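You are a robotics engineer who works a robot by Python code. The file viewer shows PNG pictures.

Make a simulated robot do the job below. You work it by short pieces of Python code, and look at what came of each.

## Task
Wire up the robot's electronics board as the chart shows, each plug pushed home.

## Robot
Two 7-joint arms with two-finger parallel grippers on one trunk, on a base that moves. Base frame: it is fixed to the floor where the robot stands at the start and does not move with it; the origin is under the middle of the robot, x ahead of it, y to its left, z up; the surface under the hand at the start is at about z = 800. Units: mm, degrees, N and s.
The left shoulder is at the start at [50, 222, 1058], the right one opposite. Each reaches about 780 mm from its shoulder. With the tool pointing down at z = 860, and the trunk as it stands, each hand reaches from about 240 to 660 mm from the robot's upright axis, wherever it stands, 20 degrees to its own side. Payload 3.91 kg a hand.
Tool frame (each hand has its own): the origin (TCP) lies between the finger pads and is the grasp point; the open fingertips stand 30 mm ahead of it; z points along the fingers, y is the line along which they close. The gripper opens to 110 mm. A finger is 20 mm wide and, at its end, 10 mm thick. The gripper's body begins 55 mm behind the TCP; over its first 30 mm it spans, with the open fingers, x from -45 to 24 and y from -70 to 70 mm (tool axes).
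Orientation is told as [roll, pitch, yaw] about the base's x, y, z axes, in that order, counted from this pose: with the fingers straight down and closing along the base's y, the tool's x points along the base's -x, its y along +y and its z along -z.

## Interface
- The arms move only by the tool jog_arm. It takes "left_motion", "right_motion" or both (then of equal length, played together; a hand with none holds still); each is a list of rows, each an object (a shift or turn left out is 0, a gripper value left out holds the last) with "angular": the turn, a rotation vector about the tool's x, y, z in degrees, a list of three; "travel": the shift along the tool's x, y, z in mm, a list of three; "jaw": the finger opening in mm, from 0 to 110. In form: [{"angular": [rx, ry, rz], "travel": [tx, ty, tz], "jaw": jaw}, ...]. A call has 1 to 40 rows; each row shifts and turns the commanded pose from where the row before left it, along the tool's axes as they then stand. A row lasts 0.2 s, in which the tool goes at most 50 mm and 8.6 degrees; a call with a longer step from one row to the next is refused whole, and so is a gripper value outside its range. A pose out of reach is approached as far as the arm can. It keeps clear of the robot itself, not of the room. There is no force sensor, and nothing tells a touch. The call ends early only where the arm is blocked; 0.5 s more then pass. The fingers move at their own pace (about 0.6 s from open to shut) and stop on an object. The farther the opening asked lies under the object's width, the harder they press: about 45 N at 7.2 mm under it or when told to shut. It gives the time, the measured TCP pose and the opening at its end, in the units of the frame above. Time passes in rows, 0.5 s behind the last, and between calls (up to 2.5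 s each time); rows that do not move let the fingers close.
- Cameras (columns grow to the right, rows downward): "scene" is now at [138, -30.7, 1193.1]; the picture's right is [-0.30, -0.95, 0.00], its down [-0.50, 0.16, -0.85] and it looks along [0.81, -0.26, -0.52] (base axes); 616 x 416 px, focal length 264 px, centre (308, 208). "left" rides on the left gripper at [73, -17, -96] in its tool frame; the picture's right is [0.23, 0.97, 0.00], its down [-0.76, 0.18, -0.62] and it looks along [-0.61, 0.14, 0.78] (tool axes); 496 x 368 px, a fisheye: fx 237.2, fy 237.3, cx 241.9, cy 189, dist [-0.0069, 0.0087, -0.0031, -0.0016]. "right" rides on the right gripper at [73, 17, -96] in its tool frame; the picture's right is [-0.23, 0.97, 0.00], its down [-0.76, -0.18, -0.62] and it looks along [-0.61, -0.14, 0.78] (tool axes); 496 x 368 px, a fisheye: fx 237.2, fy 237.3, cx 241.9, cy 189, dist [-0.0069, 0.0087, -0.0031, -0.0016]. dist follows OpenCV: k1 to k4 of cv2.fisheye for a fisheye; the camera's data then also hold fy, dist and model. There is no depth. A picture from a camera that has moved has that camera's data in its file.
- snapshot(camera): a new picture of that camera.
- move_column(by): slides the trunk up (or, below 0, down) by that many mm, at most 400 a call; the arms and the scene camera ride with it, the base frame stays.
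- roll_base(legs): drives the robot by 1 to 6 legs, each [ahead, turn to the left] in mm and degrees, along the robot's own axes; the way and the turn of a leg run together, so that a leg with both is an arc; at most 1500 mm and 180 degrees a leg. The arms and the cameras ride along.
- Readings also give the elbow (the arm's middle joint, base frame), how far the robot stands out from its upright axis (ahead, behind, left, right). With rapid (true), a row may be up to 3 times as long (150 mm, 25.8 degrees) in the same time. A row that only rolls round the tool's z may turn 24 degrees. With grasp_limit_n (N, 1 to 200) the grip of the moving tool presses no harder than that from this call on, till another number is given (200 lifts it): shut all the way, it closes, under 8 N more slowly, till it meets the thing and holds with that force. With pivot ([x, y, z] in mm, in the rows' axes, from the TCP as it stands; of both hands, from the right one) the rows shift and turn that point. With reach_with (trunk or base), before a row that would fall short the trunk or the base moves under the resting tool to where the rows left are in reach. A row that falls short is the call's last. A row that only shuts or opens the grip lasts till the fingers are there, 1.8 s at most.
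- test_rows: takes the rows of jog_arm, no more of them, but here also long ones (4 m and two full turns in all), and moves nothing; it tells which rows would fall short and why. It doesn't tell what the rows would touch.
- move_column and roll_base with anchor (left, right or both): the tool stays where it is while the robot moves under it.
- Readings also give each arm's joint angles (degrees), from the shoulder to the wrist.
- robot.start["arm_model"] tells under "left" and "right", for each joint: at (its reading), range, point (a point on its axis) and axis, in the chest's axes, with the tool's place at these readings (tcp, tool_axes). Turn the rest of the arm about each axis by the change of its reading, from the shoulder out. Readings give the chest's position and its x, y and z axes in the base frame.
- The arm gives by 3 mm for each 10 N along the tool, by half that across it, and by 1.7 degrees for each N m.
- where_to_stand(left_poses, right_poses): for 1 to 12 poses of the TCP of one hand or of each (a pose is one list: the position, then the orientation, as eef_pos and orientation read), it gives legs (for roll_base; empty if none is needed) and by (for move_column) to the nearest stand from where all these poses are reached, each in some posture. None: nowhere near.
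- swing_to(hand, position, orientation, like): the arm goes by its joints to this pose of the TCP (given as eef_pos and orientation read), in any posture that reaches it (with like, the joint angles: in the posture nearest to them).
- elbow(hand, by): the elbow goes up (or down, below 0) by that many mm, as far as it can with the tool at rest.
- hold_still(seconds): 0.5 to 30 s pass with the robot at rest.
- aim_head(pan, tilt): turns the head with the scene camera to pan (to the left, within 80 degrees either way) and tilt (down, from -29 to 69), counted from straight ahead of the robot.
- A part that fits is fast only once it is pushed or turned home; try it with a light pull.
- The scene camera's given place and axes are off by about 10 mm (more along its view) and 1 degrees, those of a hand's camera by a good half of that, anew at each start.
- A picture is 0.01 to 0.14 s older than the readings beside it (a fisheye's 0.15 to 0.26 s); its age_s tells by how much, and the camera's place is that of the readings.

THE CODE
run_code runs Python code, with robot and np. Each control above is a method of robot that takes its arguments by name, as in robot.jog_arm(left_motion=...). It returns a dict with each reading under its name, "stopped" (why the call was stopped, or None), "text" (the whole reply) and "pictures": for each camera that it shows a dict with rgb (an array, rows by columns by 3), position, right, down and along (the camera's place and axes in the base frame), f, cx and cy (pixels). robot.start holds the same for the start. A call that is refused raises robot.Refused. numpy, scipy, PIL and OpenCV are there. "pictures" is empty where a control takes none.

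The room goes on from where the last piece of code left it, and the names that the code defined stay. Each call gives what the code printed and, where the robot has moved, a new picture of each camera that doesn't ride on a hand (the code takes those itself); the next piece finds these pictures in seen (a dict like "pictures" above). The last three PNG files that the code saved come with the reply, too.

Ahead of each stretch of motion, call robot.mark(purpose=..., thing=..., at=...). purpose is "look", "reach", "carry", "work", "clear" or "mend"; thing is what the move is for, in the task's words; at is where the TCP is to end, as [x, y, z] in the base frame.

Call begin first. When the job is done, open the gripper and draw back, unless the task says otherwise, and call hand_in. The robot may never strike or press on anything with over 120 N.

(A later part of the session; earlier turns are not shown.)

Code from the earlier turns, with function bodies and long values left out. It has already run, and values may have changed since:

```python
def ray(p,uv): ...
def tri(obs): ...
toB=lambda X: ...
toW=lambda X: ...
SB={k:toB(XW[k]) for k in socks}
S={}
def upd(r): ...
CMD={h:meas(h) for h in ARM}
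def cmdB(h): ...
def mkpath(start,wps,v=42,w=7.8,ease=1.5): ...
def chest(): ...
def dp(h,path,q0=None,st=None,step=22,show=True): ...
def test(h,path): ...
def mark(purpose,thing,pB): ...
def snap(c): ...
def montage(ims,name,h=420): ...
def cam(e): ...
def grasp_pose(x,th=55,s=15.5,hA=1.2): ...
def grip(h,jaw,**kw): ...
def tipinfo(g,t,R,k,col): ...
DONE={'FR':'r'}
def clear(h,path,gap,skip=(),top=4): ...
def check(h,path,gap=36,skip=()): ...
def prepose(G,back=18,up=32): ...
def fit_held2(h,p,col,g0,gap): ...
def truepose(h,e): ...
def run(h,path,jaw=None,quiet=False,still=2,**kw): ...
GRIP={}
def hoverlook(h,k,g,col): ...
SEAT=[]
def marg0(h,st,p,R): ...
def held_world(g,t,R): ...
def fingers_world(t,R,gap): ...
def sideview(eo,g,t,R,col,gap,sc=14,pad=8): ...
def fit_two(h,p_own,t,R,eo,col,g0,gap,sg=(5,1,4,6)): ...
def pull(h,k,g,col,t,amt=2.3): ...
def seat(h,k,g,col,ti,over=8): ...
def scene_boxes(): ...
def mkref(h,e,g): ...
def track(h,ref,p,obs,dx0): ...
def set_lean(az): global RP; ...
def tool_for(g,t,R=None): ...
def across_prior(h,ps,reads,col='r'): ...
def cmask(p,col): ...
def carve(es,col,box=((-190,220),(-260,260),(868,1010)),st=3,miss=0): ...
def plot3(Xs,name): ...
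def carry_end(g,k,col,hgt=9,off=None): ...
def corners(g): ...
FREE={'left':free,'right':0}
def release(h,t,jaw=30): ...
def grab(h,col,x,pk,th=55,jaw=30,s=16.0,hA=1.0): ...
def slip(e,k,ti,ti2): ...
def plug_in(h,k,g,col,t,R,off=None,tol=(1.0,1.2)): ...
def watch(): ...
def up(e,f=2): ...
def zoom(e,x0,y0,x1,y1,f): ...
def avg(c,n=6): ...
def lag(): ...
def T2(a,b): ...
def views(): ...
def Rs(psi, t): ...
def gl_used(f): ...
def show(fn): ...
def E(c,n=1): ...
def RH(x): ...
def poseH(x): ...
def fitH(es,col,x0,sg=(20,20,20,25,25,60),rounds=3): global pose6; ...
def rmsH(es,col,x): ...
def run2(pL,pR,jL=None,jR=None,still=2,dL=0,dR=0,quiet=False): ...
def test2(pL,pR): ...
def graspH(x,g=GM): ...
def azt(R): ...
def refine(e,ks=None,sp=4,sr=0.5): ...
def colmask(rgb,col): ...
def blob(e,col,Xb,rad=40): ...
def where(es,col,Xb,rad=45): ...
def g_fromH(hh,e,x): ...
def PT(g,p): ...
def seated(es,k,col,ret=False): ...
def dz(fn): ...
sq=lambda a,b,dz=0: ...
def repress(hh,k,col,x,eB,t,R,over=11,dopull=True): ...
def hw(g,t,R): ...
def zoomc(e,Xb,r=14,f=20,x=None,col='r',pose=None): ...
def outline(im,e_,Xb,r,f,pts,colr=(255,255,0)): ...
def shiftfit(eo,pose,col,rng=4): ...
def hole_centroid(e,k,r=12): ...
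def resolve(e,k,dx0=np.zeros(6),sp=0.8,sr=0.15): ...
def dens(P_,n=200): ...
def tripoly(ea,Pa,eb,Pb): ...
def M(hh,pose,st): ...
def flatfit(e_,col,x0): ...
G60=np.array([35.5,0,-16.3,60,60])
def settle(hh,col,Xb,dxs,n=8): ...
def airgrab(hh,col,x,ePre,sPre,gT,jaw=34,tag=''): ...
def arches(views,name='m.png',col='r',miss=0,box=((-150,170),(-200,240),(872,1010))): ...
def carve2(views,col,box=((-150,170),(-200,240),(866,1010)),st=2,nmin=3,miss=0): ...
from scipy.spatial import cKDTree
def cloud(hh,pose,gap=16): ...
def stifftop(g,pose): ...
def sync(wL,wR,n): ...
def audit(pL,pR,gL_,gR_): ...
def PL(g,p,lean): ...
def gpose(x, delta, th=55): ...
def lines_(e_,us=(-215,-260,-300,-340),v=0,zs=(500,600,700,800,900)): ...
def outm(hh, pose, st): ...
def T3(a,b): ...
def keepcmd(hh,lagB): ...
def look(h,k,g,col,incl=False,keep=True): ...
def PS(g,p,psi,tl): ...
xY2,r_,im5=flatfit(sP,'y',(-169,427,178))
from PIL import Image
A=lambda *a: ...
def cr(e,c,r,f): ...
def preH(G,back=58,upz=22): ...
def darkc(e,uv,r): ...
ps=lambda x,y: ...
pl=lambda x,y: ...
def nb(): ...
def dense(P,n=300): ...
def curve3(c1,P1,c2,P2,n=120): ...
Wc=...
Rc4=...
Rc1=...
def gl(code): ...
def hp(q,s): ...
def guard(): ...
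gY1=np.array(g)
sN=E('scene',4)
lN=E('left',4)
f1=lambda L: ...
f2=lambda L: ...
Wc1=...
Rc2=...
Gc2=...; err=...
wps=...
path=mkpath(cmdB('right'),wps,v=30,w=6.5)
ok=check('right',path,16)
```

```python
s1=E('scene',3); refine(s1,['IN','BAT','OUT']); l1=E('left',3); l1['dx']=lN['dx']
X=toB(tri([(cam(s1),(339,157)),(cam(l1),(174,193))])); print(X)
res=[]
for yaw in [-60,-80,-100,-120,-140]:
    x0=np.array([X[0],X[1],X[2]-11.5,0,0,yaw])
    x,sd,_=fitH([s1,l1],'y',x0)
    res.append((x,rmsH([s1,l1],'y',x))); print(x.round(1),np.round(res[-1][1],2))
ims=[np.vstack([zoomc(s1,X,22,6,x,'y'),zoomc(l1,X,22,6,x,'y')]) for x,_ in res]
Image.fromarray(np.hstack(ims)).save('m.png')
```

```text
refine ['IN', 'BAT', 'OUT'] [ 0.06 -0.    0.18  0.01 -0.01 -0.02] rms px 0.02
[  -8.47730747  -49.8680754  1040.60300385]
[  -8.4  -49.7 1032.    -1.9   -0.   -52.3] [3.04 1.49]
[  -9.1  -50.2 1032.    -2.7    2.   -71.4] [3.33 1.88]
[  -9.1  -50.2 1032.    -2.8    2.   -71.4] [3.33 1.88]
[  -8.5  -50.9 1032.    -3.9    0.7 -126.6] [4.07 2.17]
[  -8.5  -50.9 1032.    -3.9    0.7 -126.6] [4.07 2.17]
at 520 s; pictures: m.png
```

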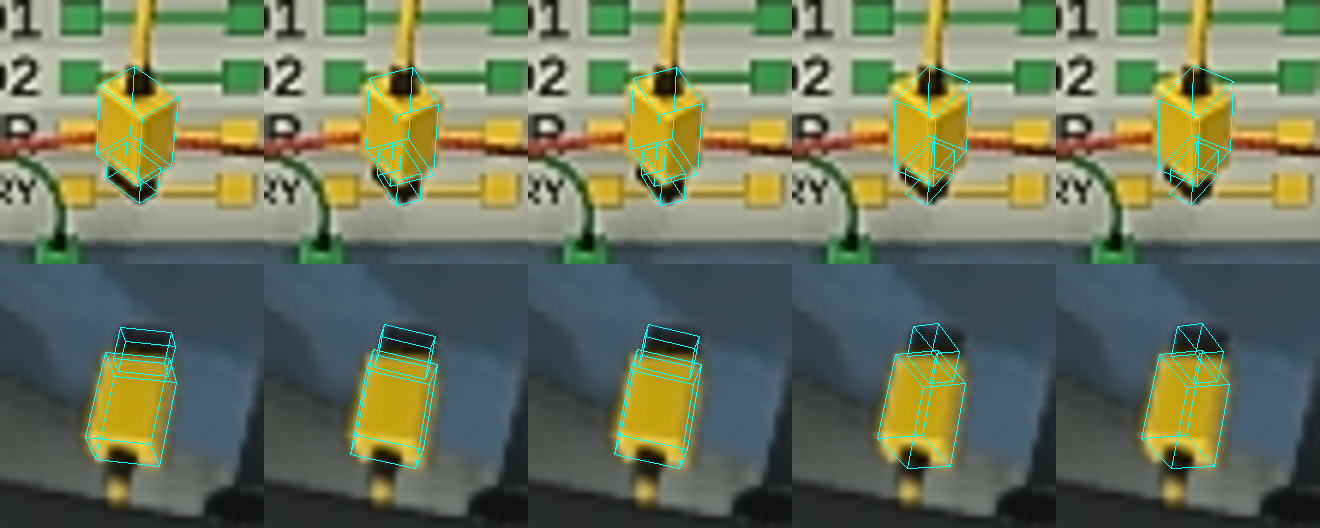

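```python
xH=res[0][0].copy(); xH[3:5]*=0.7
G=graspH(xH,G60); Pp=preH(G); print(G[0].round(1),azt(G[1]),Pp[0].round(1),M('left',Pp,chest()),M('left',G,chest()))
path=mkpath(cmdB('left'),[(Pp[0]-[-1,0.5,2.7],Pp[1])],v=34)
ok=check('left',path,38)
print(min(cKDTree(cloud('left',p)).query(cloud('right',cmdB('right')))[0].min() for p in path),min(cKDTree(cloud('left',p)).query(Wc)[0].min() for p in path))
if ok:
    mark('reach','free plug of the yellow cable (for fuse OUT)',path[-1][0])
    run('left',path,38)
    Xs=settle('left','y',xH[:3]+[0,0,11],s1['dx'])
    sP=E('scene',2); sP['dx']=s1['dx']; eP=E('left',2)
    x0=xH.copy(); x0[:3]=Xs-[0,0,9]
    x,sd,_=fitH([sP,eP],'y',x0); print(x.round(1),sd.round(1),rmsH([sP,eP],'y',x))
    X=x[:3]+[0,0,10]
    Image.fromarray(np.hstack([zoomc(sP,X,25,8,x,'y'),zoomc(eP,X,50,4,x,'y')])).save('m.png')
```

```text
[ -18.4  -35.9 1067.1] (np.float64(-54.0), np.float64(31.0)) [ -52.8   10.8 1089.1] 21 33
7 rows; margin 20 | every row is in reach | [('finger', 'plugS2', 187.9, 6), ('finger', 'plugD1', 187.9, 6), ('finger', 'plugD2', 192.3, 6), ('finger', 'plugM2', 193.1, 6)]
140.73537376986923 72.71426469258321
left at [ -54.2   11.8 1088.8] err [-2.4  1.5  2.4] [-0.3  0.2  0. ] gap 37.7 q [112, 34, -104, 123, 85, -53, 41] zc 1207.9
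[  -6.9  -46.1 1041.3]
[  -7.1  -46.  1041.3]
[  -4.   -48.9 1028.9   -0.7    0.6  -58.4] [0.1 0.1 0.1 0.1 0.2 0.4] [2.72083979153156, 1.82337555347106]
at 522 s; pictures: scene, m.png
```

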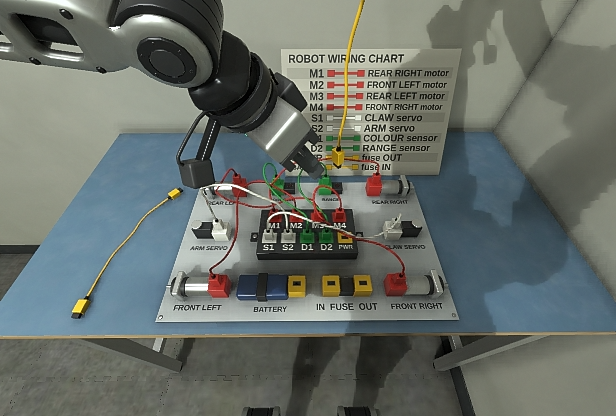

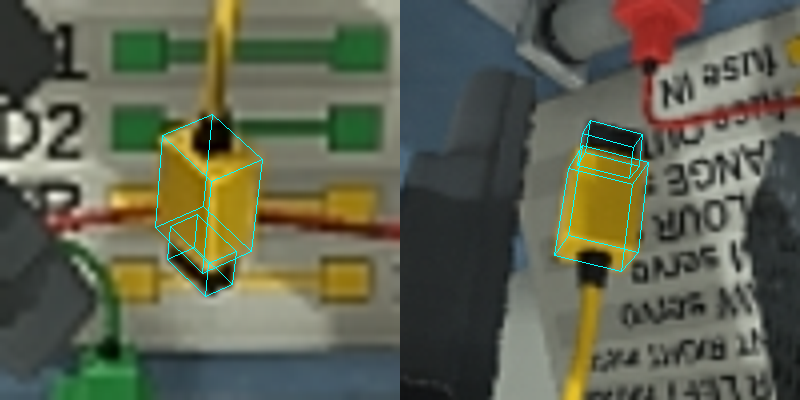

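```python
xH=x.copy(); xH[5]=-57
gN,e5,x2=airgrab('left','y',xH,eP,sP,G60,tag='free plug of the yellow cable (for fuse OUT)')
```

```text
6 rows; margin 24 | every row is in reach | [('finger', 'plugM3', 164.2, 5), ('finger', 'plugD2', 164.9, 5), ('finger', 'plugM4', 167.8, 5), ('finger', 'plugD1', 168.6, 5)]
left at [ -12.6  -35.6 1065.8] err [-1.7  1.3  2.7] [0.  0.1 0. ] gap 33.7 q [106, 24, -104, 108, 88, -51, 30] zc 1207.9
x [  -4.9  -49.1 1029.8   -2.2   -1.1  -57.3] [2.6022449835771946, 2.183173450585732, 3.170228431860473]
g [ 37.13   0.03 -13.23  62.2   62.2 ] [ 0.2 -0.  -0.7] | own stereo [35.2  -0.5  -8.97 63.91 63.91]
NOT CLOSING
at 524 s; pictures: scene, m.png
```

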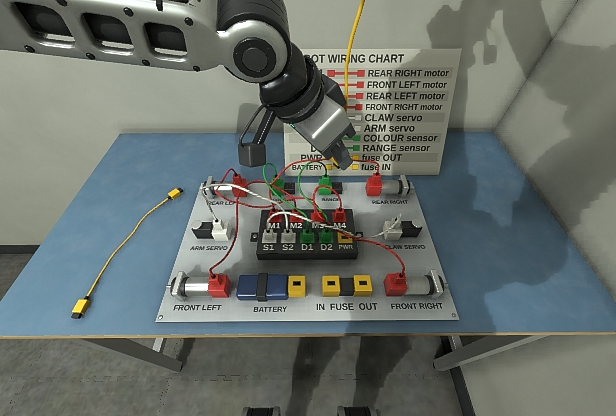

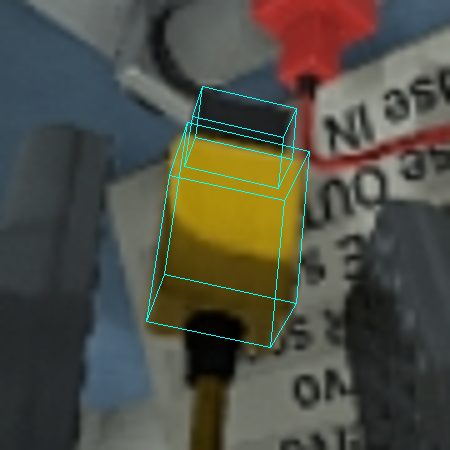

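```python
p,R=cmdB('left')
run('left',[(p+4*A(-0.545,0.839,0)+[0,0,-0.8],R)],34,still=2)
e6=E('left',3)
xs_=[fitH(es_,'y',x2)[0] for es_ in ([sP,eP,e6],[eP,e6])]
for x_ in xs_: print(x_.round(1),g_fromH('left',e6,x_))
g2=g_fromH('left',e6,xs_[0])[0]
grip('left',0)
upd(robot.hold_still(seconds=0.5))
e5=E('left',3); s5=E('scene',3); s5['dx']=sP['dx']
g2[1]=0.3
gN,im=fit_held2('left',e5['p'],'y',g2,S['left_finger_gap']); gN=np.array(gN); print(gN.round(2))
tp=truepose('left',e5)
X=x2[:3]+[0,0,10]
Image.fromarray(np.hstack([zoomc(s5,X,30,8,pose=held_world(gN,*tp),col='y'),zoomc(e5,X,48,5,pose=held_world(gN,*tp),col='y'),zoomc(e5,X,48,5)])).save('m.png')
```

```text
left at [ -13.9  -31.  1064.7] err [-0.8  2.5  2.4] [-0.2 -0.   0. ] gap 33.7 q [106, 24, -104, 109, 88, -51, 31] zc 1207.9
[  -4.9  -48.9 1030.    -1.4   -0.8  -58.5] (array([ 35.99633312,  -0.45041289, -16.95164909,  61.33708519,  61.33708519]), array([ 1.51241442, -0.0111812 , -0.8471045 ]))
[ -10.3  -42.6 1034.4   -1.6   -1.9  -54.3] (array([31.51520823, -1.62338968, -8.43019259, 62.07878985, 62.07878985]), array([-2.75995393,  0.04021314, -1.66918351]))
gap 15.6 None
[ 34.08  -0.37 -16.95  61.34  61.34]
at 526 s; pictures: scene, m.png
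```

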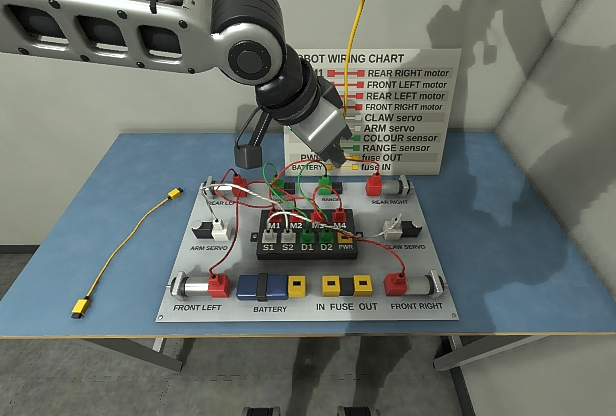

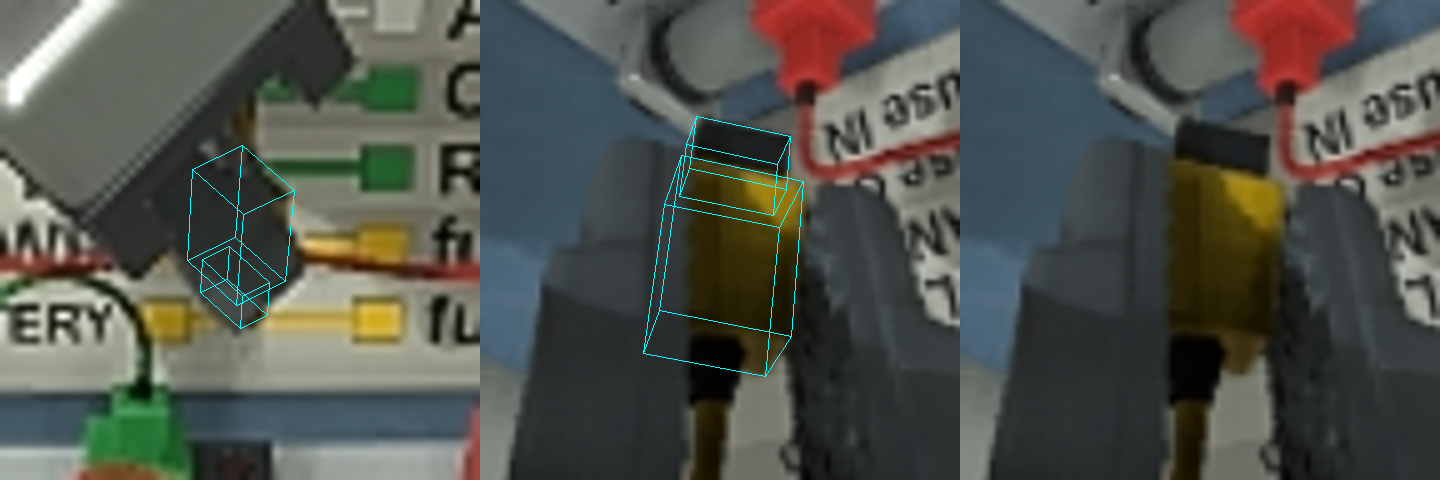

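```python
gOUT=gN.copy(); GRIP['left']=dict(g=gOUT,col='y')
CAB=np.vstack([Wc,Rc4,Rc1[:-12],Wc1,Rc2,Gc2])
wL=[PL(gOUT,(0,5,1028),-62),PL(gOUT,(6,42,1015),-66),PL(gOUT,(8,45,995),-68),PL(gOUT,(8,45,988),-68)]
wR=[PL(gY1,(10,-118,1150),72),PL(gY1,(0,-108,1030),32),PL(gY1,(-6,-86,950),6),PL(gY1,(-10,-80,900),0)]
pL,pR=sync(wL,wR,[5,6,4,3])
audit(pL,pR,gOUT,gY1); print(test2(pL,pR))
print(dp('left',pL)[0],dp('right',pR)[0],clear('left',pL,16),clear('right',pR,16))
for hh,P_ in (('left',pL),('right',pR)): print([int(cKDTree(cloud(hh,p)).query(CAB)[0].min()) for p in P_])
fin=PL(gY1,SB['PWR'],0)
print(np.linalg.norm(stifftop(gOUT,pL[-1])-stifftop(gY1,fin)),cKDTree(cloud('left',pL[-1])).query(cloud('right',fin))[0].min(),clear('right',[fin],26))
```

```text
hands apart [107, 108, 108, 110, 108, 108, 112, 110, 103, 94, 85, 75, 67, 57, 50, 47, 48, 54]
cable span [213, 202, 192, 182, 174, 167, 161, 157, 155, 153, 151, 146, 141, 138, 139, 142, 147, 154]
left max step 12.1 1.1
right max step 24.5 6.7
every row is in reach
33.772031428269656 13.654510229888274 [('finger', 'plugM1', 123.4, 17), ('finger', 'plugS2', 123.7, 17), ('finger', 'plugS1', 125.8, 17), ('finger', 'plugM2', 126.6, 17)] [('finger', 'plugD2', 41.7, 17), ('finger', 'plugM4', 56.1, 17), ('finger', 'plugM3', 64.2, 17), ('finger', 'plugD1', 67.5, 17)]
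[92, 92, 95, 93, 91, 86, 80, 74, 69, 64, 61, 58, 53, 50, 47, 45, 43, 42]
[299, 283, 266, 249, 231, 216, 199, 182, 162, 144, 128, 106, 86, 68, 56, 45, 34, 25]
198.60318749955132 75.93510263510287 [('finger', 'hub', 7.1, 0), ('finger', 'plugD2', 9.8, 0), ('finger', 'board', 39.1, 0), ('body', 'plugFR', 40.4, 0)]
at 526 s; pictures: scene
```

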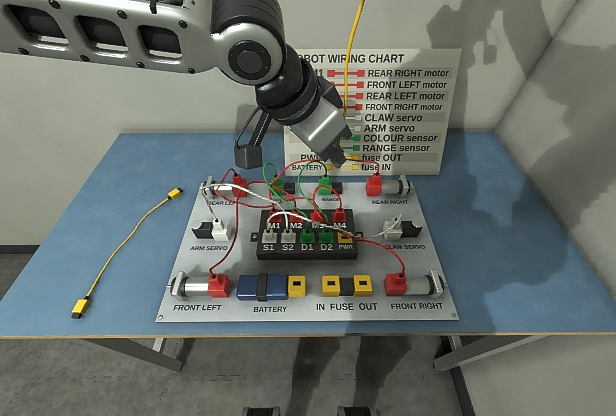

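```python
wL=[PL(gOUT,(0,5,1028),-68),PL(gOUT,(6,45,1015),-80),PL(gOUT,(8,52,995),-88),PL(gOUT,(8,52,986),-90)]
pL,pR=sync(wL,wR,[5,6,4,3])
audit(pL,pR,gOUT,gY1); tx=test2(pL,pR); print(tx,[int(cKDTree(cloud('left',p)).query(CAB)[0].min()) for p in pL])
if tx.startswith('every'):
    mark('carry','yellow cable plug to PWR',pR[-1][0])
    run2(pL,pR)
    set_lean(0)
    e,t,R,ti=hoverlook('right','PWR',gY1,'y')
    Image.fromarray(snap('left')['rgb']).save('l.png')
```

```text
hands apart [107, 109, 110, 113, 113, 115, 121, 122, 116, 108, 103, 96, 91, 84, 79, 76, 69, 65]
cable span [213, 202, 192, 182, 174, 167, 162, 158, 156, 155, 154, 151, 147, 145, 146, 149, 153, 159]
left max step 12.1 2.2
right max step 24.5 6.7
every row is in reach [92, 92, 92, 91, 90, 84, 78, 72, 66, 62, 58, 54, 50, 46, 44, 42, 40, 39]
left at [   6.8   70.7 1021.5] err [-1.6  1.8  1.4] [-0.2  0.2  0.3] gap 15.6 q [95, 40, -100, 100, 110, -58, -37]
right at [-28.2 -81.7 933.5] err [ 2.4 -0.8 -3.3] [-0.3  0.2  0.2] gap 15.9 q [91, 28, -117, 122, 40, -76, 109]
 tip [18.66 -1.4  51.56] rot [-0.3  0.2  0.3] n 1 trk -1 lag [ 1.8 -1.1 -2. ]
  seen ['PWR']
at 530 s; pictures: scene, a.png, l.png
```

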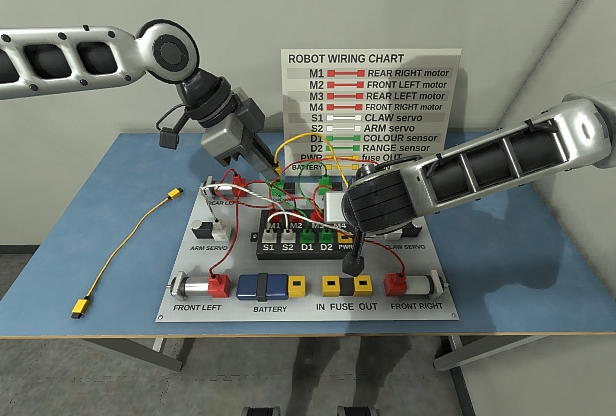

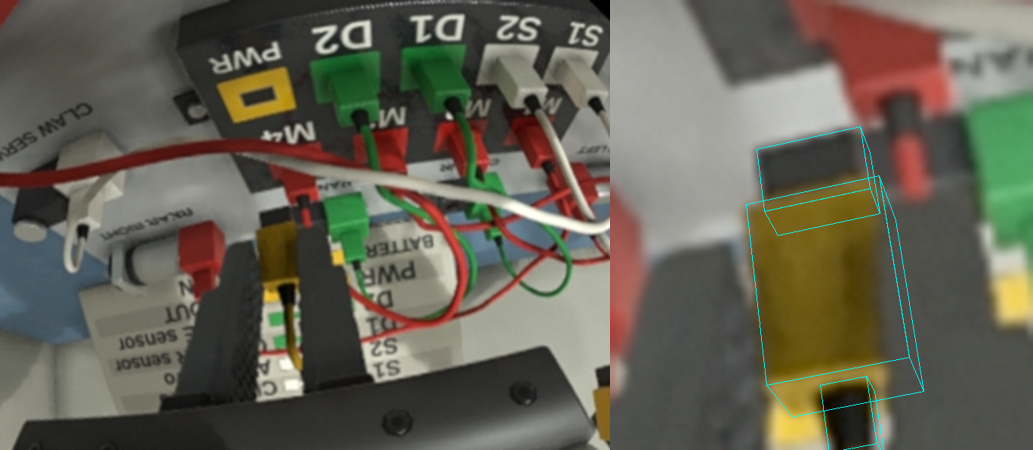

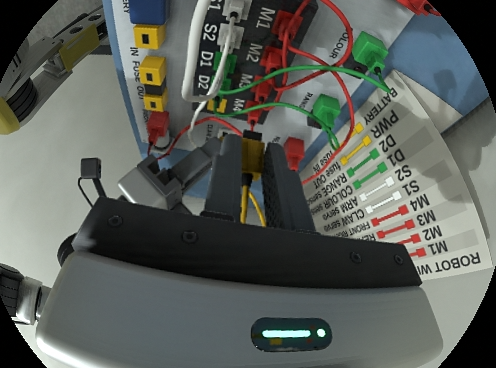

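```python
k3=610/380
f3=lambda L:[(60+x/k3,y/k3) for x,y in L]
Wr,err=curve3(cam(sN),f1([(290,352),(370,375),(450,405),(520,432),(570,435)]),cam(e),f3([(470,208),(380,183),(300,163),(240,153),(160,153)]),60)
for nm,Ps,Pr in (('white',f1([(210,322),(290,352),(370,375),(450,405),(520,432),(570,435)]),f3([(600,225),(470,208),(380,183),(300,163),(255,156)])),('red',f1([(312,310),(360,365),(430,410),(500,440),(600,460),(690,500)]),f3([(450,230),(380,175),(320,152),(250,145),(170,150),(80,172),(0,180)]))):
    d1=dense(Ps,200); 
    for q2 in dense(Pr,9):
        r2=ray(cam(e),q2)[0]; r1=np.array([ray(cam(sN),p_)[0] for p_ in d1]); N_=np.cross(r1,r2); dm=np.abs(N_@(cam(e)['position']-cam(sN)['position']))/np.linalg.norm(N_,axis=1)
        j_=dm.argmin(); print(nm,toB(tri([(cam(sN),d1[j_]),(cam(e),q2)])).round(0),dm[j_].round(1))
sM=E('scene',4); refine(sM,['IN','BAT','OUT']); eL=E('left',3); refine(eL,['IN','BAT','OUT'])
tl,Rl=truepose('left',eL); pose=held_world(gOUT,tl,Rl); Xp=toB(pose[0]); print(Xp)
Image.fromarray(np.hstack([zoomc(sM,Xp+[0,0,10],28,10,pose=pose,col='y'),zoomc(sM,Xp+[0,0,10],28,10)])).save('m.png')
```

```text
white [-46.  20. 936.] 9.0
white [-32.  18. 924.] 0.1
white [-45.  -6. 925.] 0.1
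white [-49. -21. 923.] 0.1
white [-48. -32. 917.] 0.2
white [-48. -43. 910.] 0.0
white [-49. -55. 904.] 0.1
white [-51. -67. 899.] 0.0
white [-55. -79. 896.] 0.2
red [-31. -23. 921.] 0.3
red [-38. -35. 907.] 0.1
red [-45. -50. 898.] 0.0
red [-57. -67. 898.] 0.1
red [-67. -81. 901.] 0.2
red [-72. -96. 901.] 0.3
red [ -77. -112.  903.] 0.0
red [ -83. -127.  905.] 0.1
red [ -92. -142.  906.] 0.2
refine ['IN', 'BAT', 'OUT'] [ 0.1   0.04  0.39  0.01 -0.01  0.01] rms px 0.02
refine ['IN', 'BAT', 'OUT'] [ 0.33 -0.14 -0.73 -0.03 -0.07  0.03] rms px 0.01
[  7.06736477  53.41243402 988.06646217]
at 530 s; pictures: m.png
```

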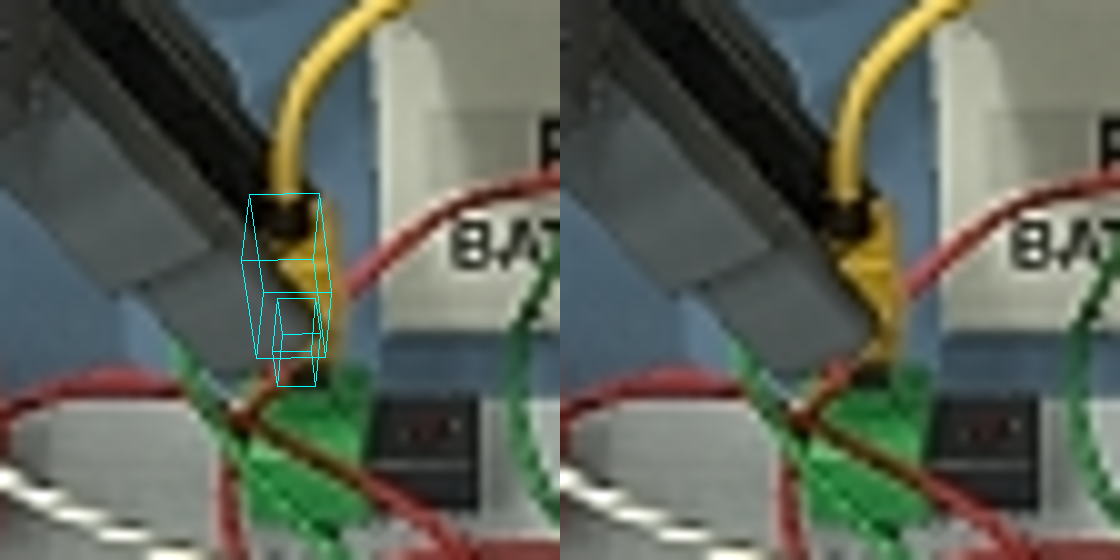

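```python
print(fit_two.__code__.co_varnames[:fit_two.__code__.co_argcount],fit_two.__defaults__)
off=t-cmdB('right')[0]; print(off)
H=PL(gY1,np.array(SB['PWR'])+[1,0,20],0)
mark('carry','yellow cable plug to PWR',H[0])
path=mkpath(cmdB('right'),[(H[0]-off+[9,0,14],H[1]),(H[0]-off,H[1])],v=15)
print(len(path),clear('right',path,16))
run('right',path)
e,t,R,ti=hoverlook('right','PWR',gY1,'y')
Image.fromarray(snap('left')['rgb']).save('l.png')
```

```text
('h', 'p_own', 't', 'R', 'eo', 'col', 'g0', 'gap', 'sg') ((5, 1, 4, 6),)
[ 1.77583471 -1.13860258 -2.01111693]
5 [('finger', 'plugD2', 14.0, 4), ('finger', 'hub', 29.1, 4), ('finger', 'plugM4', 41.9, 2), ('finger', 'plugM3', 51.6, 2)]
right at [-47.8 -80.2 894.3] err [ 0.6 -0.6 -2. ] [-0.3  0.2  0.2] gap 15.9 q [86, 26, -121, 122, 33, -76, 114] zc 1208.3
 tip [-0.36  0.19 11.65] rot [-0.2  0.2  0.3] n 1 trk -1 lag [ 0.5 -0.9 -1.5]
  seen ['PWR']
at 531 s; pictures: scene, a.png, l.png
```

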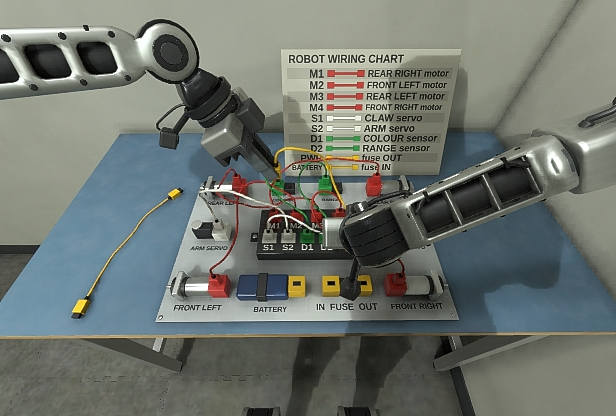

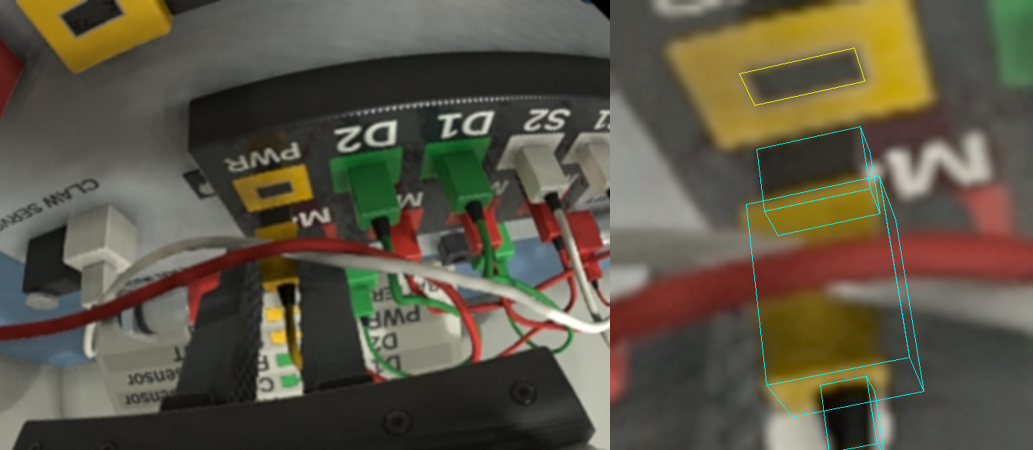

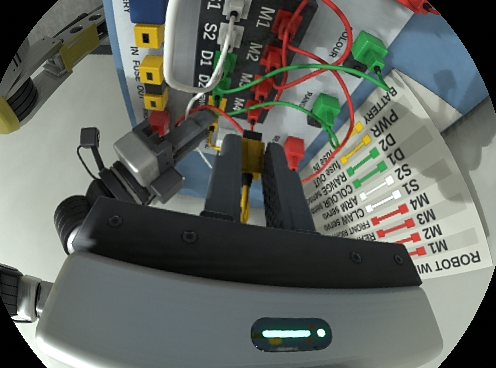

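```python
eL=E('left',3); refine(eL,['IN','BAT','OUT'])
pose=held_world(gY1,t,R); Xp=toB(pose[0])
Image.fromarray(np.hstack([zoomc(eL,Xp+[0,0,0],25,10,pose=pose,col='y'),zoomc(eL,Xp+[0,0,0],25,10)])).save('m.png')
```

```text
refine ['IN', 'BAT', 'OUT'] [ 0.45  0.94 -0.06 -0.11 -0.07  0.02] rms px 0.04
at 531 s; pictures: m.png
```

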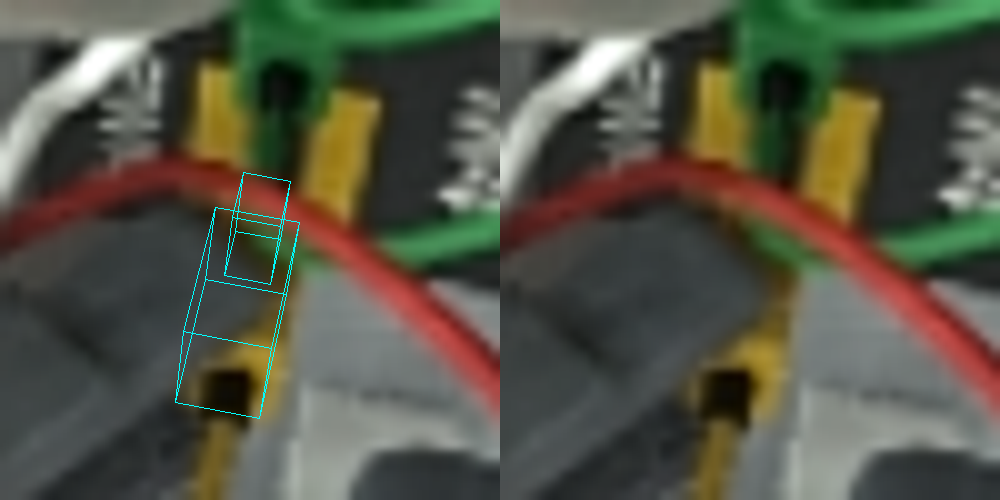

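```python
ok,e,t,R=plug_in('right','PWR',gY1,'y',t,R,off=(-0.6,0.1))
```

```text
tip [-1.12  0.99  2.08] rot [ 0.2  0.2 -0.1] n 1 trk 0.82 lag [ 0.2 -0.1 -1.6]
 tip [-0.89  1.03 -1.39] rot [ 0.3  0.2 -0.1] n 1 trk 0.78 lag [-0.   0.6  1.4]
 tip [-0.66  1.45 -8.13] rot [ 0.4 -0.8 -0.2] n 0 trk 0.72 lag [-0.6  0.9  6.7]
 tip [-1.11  1.23 -7.54] rot [0.4 0.5 0. ] n 1 trk 0.73 lag [ 0.   0.6 -2.9]
 slip 0.36
NOT HOME
at 536 s; pictures: scene, a.png
```

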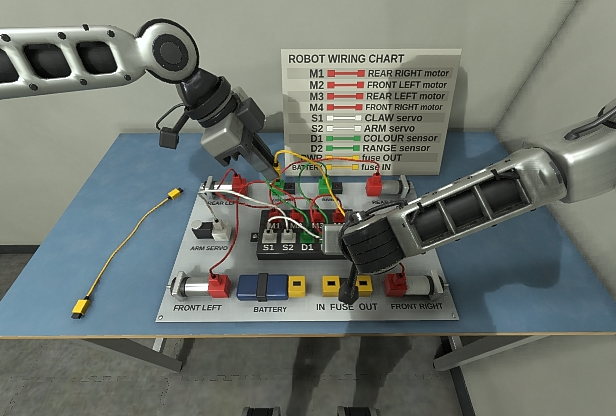

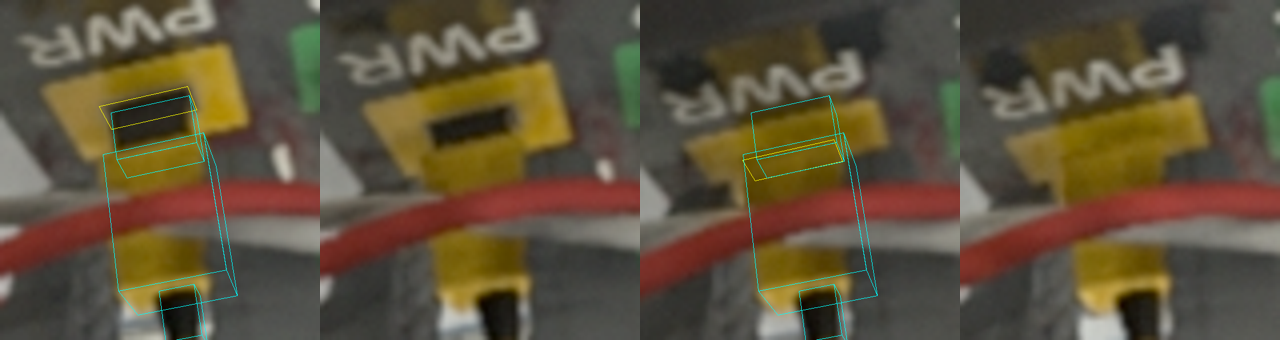

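```python
dz(seat); dz(pull); dz(slip)
print(SEAT[-6:],FREE)
```

```text
seat: cmdB h call1 unpack_sequence2 =>pc_, Rc; truepose h PICS -1 [] call2 0 [] pc_ - 2 [] =>lag, ti; 2 [] DIM col [] 3 [] + lag - over + =>dz; run h (0.35, 0.7, 1) get_iter f swap2 build_list0 swap2 get_iter for_iter(to L2) =>f, pc_; 0 0 dz unary_negative f * build_list3 + Rc build_tuple2 list_append2 jump_backward(to L1) end_for ; swap2 =>f; True ('quiet',) call3 ; look h, k g, col call4 RET; swap2 ; swap2 =>f; reraise0

pull: cmdB h call1 unpack_sequence2 =>pc_, Rc; t, pc_ - 2 [] amt + =>dz; run h (0.55, 0.85, 1) get_iter f swap2 build_list0 swap2 get_iter for_iter(to L2) =>f, pc_; 0 0 dz, f * build_list3 + Rc build_tuple2 list_append2 jump_backward(to L1) end_for ; swap2 =>f; True ('quiet',) call3 ; look h, k g, col call4 RET; swap2 ; swap2 =>f; reraise0

slip: toB cam e call1 'position' [] call1 SB k [] - =>d, d; None 2 binary_slice np .linalg .norm d None 2 binary_slice call1 / =>hd, ti2; 2 [] ti 2 [] - ti2, ti - None 2 binary_slice hd @ d 2 [] * np .linalg .norm d None 2 binary_slice call1 / - RET;

[('right', 'COL', array([-1.27, -0.22, -7.67])), ('left', 'D1', array([ 0.24, -0.32, -8.89])), ('left', 'S2', array([ 0.68, -0.32, -8.9 ])), ('left', 'S1', array([ 0.09,  0.11, -8.59])), ('right', 'CLAW', array([-0.93,  0.  , -9.02])), ('right', 'PWR', array([-0.66,  1.45, -8.13]))] {'left': np.float64(2.532782135968546), 'right': np.float64(-1.6397409755821855)}
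at 536 s; pictures: none, as the robot has not moved
```

```python
fr=FREE['right']; e_a=e
ti_a=tipinfo(gY1,t,R,'PWR','y')[0]
mark('work','yellow plug into PWR',tool_for(gY1,SB['PWR'])[0])
e_b,t,R,ti_b=seat('right','PWR',gY1,'y',ti_a,over=fr+10.5)
e_c,t,R,ti_c=pull('right','PWR',gY1,'y',t,amt=2.3-fr)
print('slip b->c',slip(e_c,'PWR',ti_b,ti_c),' a->c',slip(e_c,'PWR',ti_a,ti_c))
Xp=np.array(SB['PWR'])
Image.fromarray(np.hstack([cr(e_,(232,140),32,8) for e_ in (e_a,e_b,e_c)])).save('m.png')
```

```text
tip [-0.81  1.34 -8.04] rot [ 0.3 -0.9 -0.2] n 0 trk 0.71 lag [-0.8  0.9  9.1]
 tip [-1.02  1.19 -7.62] rot [0.4 0.6 0.1] n 1 trk 0.73 lag [ 0.2  0.5 -3. ]
slip b->c 0.313957309372941  a->c -0.028255958627332198
at 538 s; pictures: scene, m.png
```

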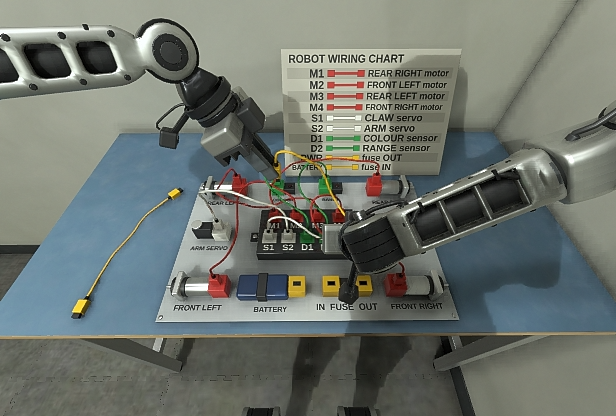

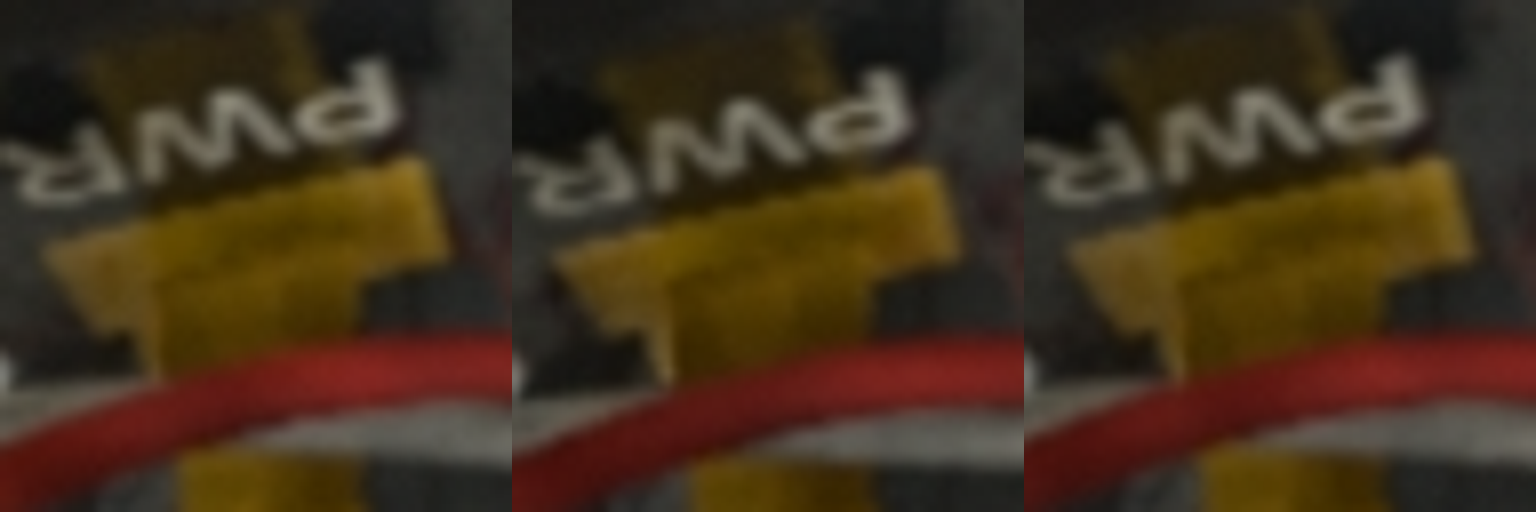

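```python
DONE['PWR']='y'; tPWR=t.copy()
sM=E('scene',4); refine(sM,['IN','BAT','OUT']); eL=E('left',3); refine(eL,['IN','BAT','OUT'])
tl,Rl=truepose('left',eL)
g2,sd=fit_two('left',eL['p'],tl,Rl,sM,'y',gOUT,S['left_finger_gap']); print(g2.round(2),sd.round(2))
pose=held_world(g2,tl,Rl); Xp=toB(pose[0])
Image.fromarray(np.hstack([zoomc(sM,Xp+[0,0,10],25,10,pose=pose,col='y'),zoomc(eL,Xp+[0,0,10],50,5,pose=pose,col='y')])).save('m.png')
```

```text
refine ['IN', 'BAT', 'OUT'] [0.04 0.02 0.37 0.01 0.02 0.08] rms px 0.02
refine ['IN', 'BAT'] [ 0.32  0.42 -0.35 -0.05  0.01 -0.01] rms px 0.01
[ 35.69   0.52 -19.48  61.17  61.34] [0.11 0.11 0.12 0.32]
at 538 s; pictures: m.png
```

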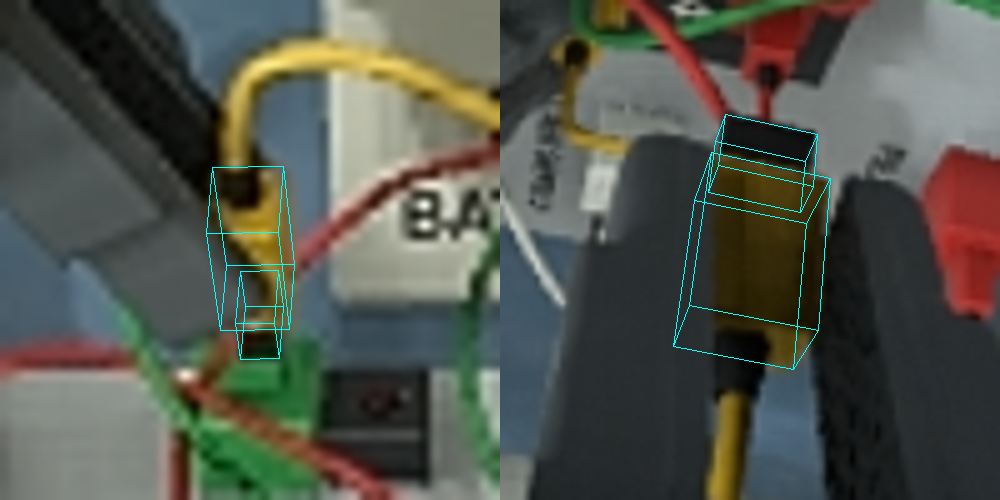

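```python
gOUT=g2.copy(); gOUT[4]=gOUT[3]; GRIP['left']=dict(g=gOUT,col='y')
p0,Rc_=cmdB('right'); p0=p0.copy(); p0[2]=tPWR[2]-FREE['right']-0.5
H=PL(gOUT,np.array(SB['OUT'])+[0,0,22],0); H=(H[0]-[-1,0.8,2.5],H[1])
wR=[(p0+[-14,0,26],Rc_),(p0+[-24,-10,75],Rs(4,30)),(A(-70,-190,1030),Rs(42,27)),(A(-85,-290,1035),Rs(78,32)),(A(-85,-295,1030),Rs(82,33)),(A(-85,-295,1030),Rs(82,33))]
wL=[cmdB('left'),cmdB('left'),PL(gOUT,(-25,20,988),-65),PL(gOUT,(-92,-55,965),-25),PL(gOUT,(-126,-102,900),-3),H]
keep=CMD['right']; CMD['right']=(toW(p0),keep[1])
pL,pR=sync(wL,wR,[2,2,6,6,4,3])
audit(pL,pR,gOUT,gY1)
print(dp('left',pL)[0],dp('right',pR)[0],clear('left',pL,16),clear('right',pR,26))
for hh,P_ in (('left',pL),('right',pR)): print([int(cKDTree(cloud(hh,p)).query(CAB)[0].min()) for p in P_])
top=np.array(SB['PWR'])+[0,0,45]; print([int(np.linalg.norm(stifftop(gOUT,p)-top)) for p in pL])
CMD['right']=keep
print(test2(pL,pR))
```

```text
hands apart [84, 82, 84, 90, 92, 96, 103, 111, 122, 132, 140, 147, 154, 160, 163, 161, 145, 128, 115, 108, 108, 108, 108]
cable span [191, 182, 173, 166, 164, 165, 170, 178, 188, 196, 204, 211, 216, 220, 220, 216, 206, 199, 196, 200, 206, 213, 220]
left max step 27.1 6.7
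right max step 28.9 6.4
14.838047497246976 6.361177714638643 [('finger', 'fuse', 24.7, 22), ('finger', 'FRm', 33.3, 22), ('finger', 'plugFR', 35.8, 22), ('finger', 'board', 56.7, 22)] [('finger', 'plugPWR', 4.3, 0), ('finger', 'plugD2', 9.6, 0), ('finger', 'hub', 20.1, 0), ('body', 'plugFR', 47.3, 0)]
[39, 39, 39, 39, 39, 37, 36, 38, 42, 45, 46, 52, 59, 65, 75, 84, 76, 60, 45, 38, 37, 38, 35]
[1, 0, 1, 20, 33, 50, 64, 76, 88, 98, 107, 116, 127, 139, 147, 151, 152, 152, 152, 151, 151, 151, 151]
[207, 207, 207, 207, 206, 204, 201, 197, 193, 189, 184, 177, 169, 163, 158, 154, 147, 139, 131, 125, 117, 111, 107]
every row is in reach
at 538 s; pictures: scene
```

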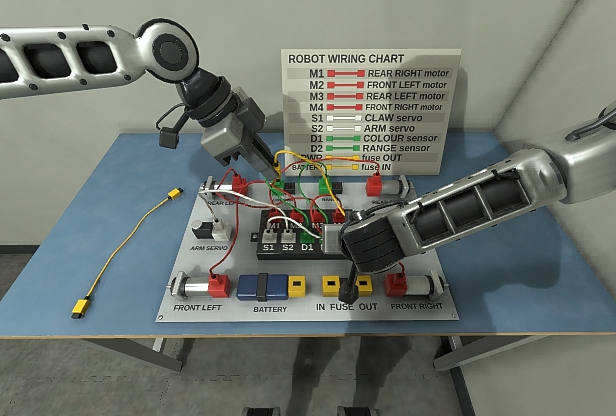

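```python
mark('clear','yellow cable plug in PWR',p0+[-24,-10,75])
release('right',tPWR,26)
pL,pR=sync(wL,wR,[2,2,6,6,4,3])
mark('carry','yellow cable plug to fuse OUT',H[0])
run2(pL,pR)
set_lean(0)
e,t,R,ti=hoverlook('left','OUT',gOUT,'y')
eR=E('right',3); refine(eR,['IN','BAT','OUT'])
pose=held_world(gOUT,t,R); Xp=toB(pose[0])
Image.fromarray(np.hstack([zoomc(eR,Xp,22,11,pose=pose,col='y'),zoomc(eR,Xp,22,11)])).save('m.png')
Image.fromarray(eR['p']['rgb']).save('r.png')
```

```text
left at [-148.2 -105.9  894.9] err [-1.9  0.   2.1] [-0.1  0.   0.1] gap 15.6 q [84, -14, -115, 104, 54, -86, 128]
right at [ -83.1 -294.8 1027.9] err [ 1.9  0.2 -2.1] [-0.1  0.2 -0. ] gap 25.6 q [115, 86, -120, 116, 118, -66, -60]
 tip [-0.6  -0.85 12.6 ] rot [-0.1  0.   0.2] n 3 trk -1 lag [-1.6 -0.1  1.9]
  seen ['OUT', 'IN', 'BAT']
refine ['BAT'] [-1.66  0.13  0.44 -0.03 -0.22 -0.04] rms px 0.01
at 544 s; pictures: scene, a.png, m.png, r.png
```

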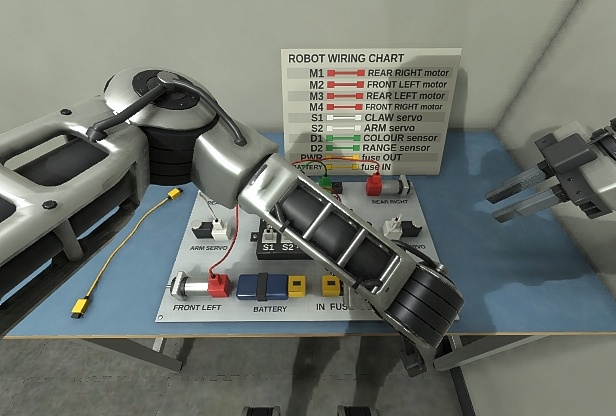

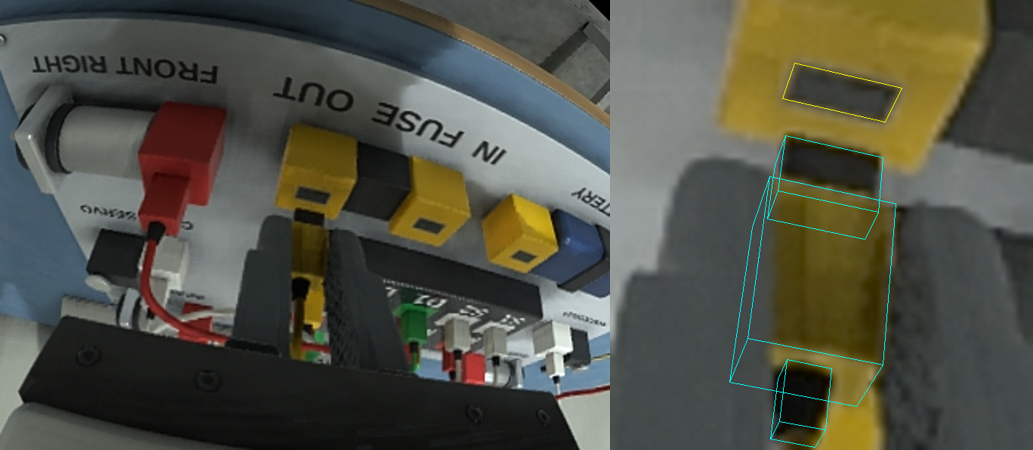

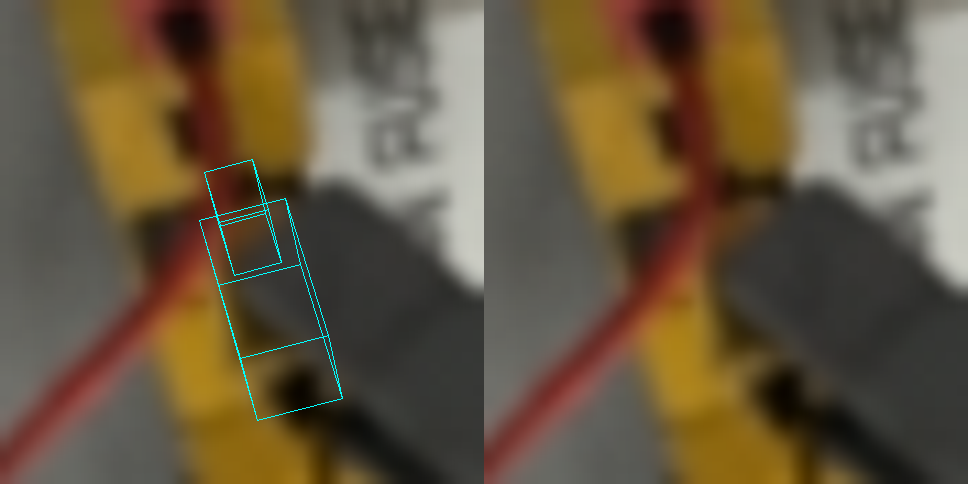

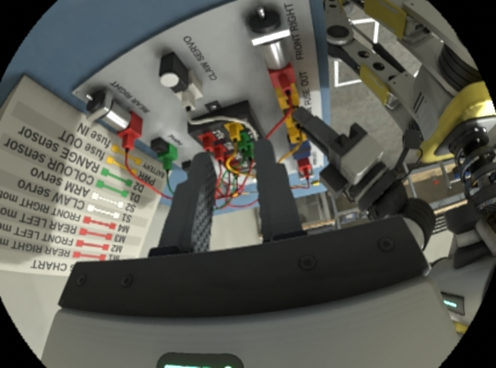

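```python
ok,e,t,R=plug_in('left','OUT',gOUT,'y',t,R,off=(0,0))
```

```text
tip [1.12 0.93 1.97] rot [-0.1 -0.   0.2] n 2 trk 0.95 lag [-0.5  0.9  1.6]
 tip [-0.56 -0.22  1.77] rot [-0.1  0.1  0.1] n 2 trk 0.95 lag [-1.   0.7  1.5]
 tip [ 1.22  0.27 -2.92] rot [-0.  -0.3  0.2] n 2 trk 0.94 lag [0.1 0.9 3. ]
 tip [ 1.31  0.26 -9.76] rot [ 0.  -1.   0.3] n 2 trk 0.91 lag [-0.4  0.9  8.3]
 tip [ 1.26  0.26 -9.75] rot [-0.  -0.  -0.2] n 2 trk 0.94 lag [ 0.3  1.  -0.4]
 slip -0.03
OK
at 549 s; pictures: scene, a.png
```

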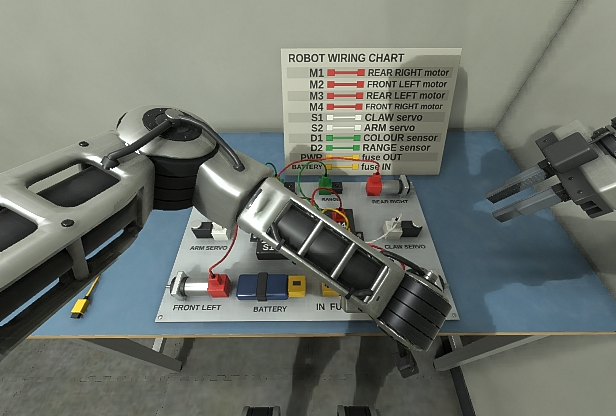

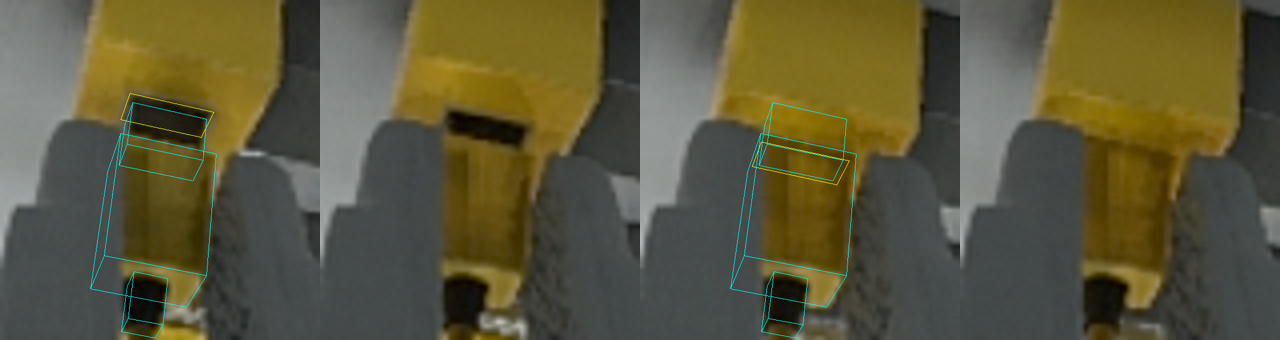

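```python
tOUT=t.copy()
xa,ra,ia=flatfit(sM,'y',xY2); print(xa,ra)
montage([ia[0]],'a.png',300)
xY2=xa.copy(); st=chest()
for th in (52,55):
    G=grasp_pose(xY2,th,18,1.0); print(th,G[0].round(),[(M('left',G,(u_,-2,.5,1206)),M('left',prepose(G),(u_,-2,.5,1206))) for u_ in (-490,-470,-447)],clear('left',[G],30))
G=grasp_pose(xY2,55,18,1.0); P0=prepose(G)
p0,Rc_=cmdB('left'); p0=p0.copy(); p0[2]=tOUT[2]-FREE['left']-0.5
for mid in ([(A(-165,-50,1010),Rs(0,18)),(A(-150,200,1030),Rs(-2,-5)),(A(-130,390,940),Rs(-3,-38))],[(A(-170,-40,1000),Rs(0,15)),(A(-160,200,1010),Rs(-2,-10)),(A(-135,390,935),Rs(-3,-40))]):
    wps=[(p0+[-15,0,24],Rc_),(p0+[-30,3,68],Rs(0,26))]+mid+[(P0[0]-[0,0,2.5],P0[1])]
    path=mkpath((p0,Rc_),wps,v=42,w=7.5)
    print(len(path),dp('left',path)[0],clear('left',path[1:],28),test('left',path)[:200])
    print([int(cKDTree(cloud('left',p)).query(CAB)[0].min()) for p in path])
    print([M('left',p,st) for p in path])
```

```text
[-169.27169197  428.67707771  176.3841526 ] 2.2849056289492373
52 [-134.  426.  829.] [(14, 12), (16, 14), (17, 15)] [('finger', 'table', 2.0, 0), ('body', 'table', 26.8, 0), ('wrist', 'table', 59.8, 0), ('body', 'board', 81.2, 0)]
55 [-133.  426.  828.] [(11, 9), (13, 11), (15, 13)] [('finger', 'table', 2.0, 0), ('body', 'table', 22.1, 0), ('wrist', 'table', 52.4, 0), ('body', 'board', 80.0, 0)]
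20 7.854123093252497 [('finger', 'plugOUT', 26.5, 0), ('finger', 'table', 31.5, 18), ('finger', 'plugFR', 36.0, 0), ('finger', 'FRm', 46.2, 0)] every row is in reach
[39, 45, 62, 90, 117, 122, 104, 95, 95, 98, 97, 90, 85, 91, 105, 121, 139, 150, 157, 160]
[14, 12, 12, 16, 22, 17, 13, 10, 8, 7, 9, 13, 18, 22, 19, 17, 17, 14, 14, 14]
19 8.782355552921047 [('finger', 'plugOUT', 27.4, 0), ('finger', 'table', 31.5, 17), ('finger', 'plugFR', 36.6, 0), ('finger', 'FRm', 47.1, 0)] every row is in reach
[39, 45, 64, 94, 117, 117, 103, 96, 87, 86, 80, 75, 81, 96, 113, 136, 148, 157, 160]
[14, 12, 13, 18, 21, 16, 12, 9, 8, 9, 11, 17, 23, 20, 18, 16, 14, 14, 14]
at 549 s; pictures: scene, a.png
```

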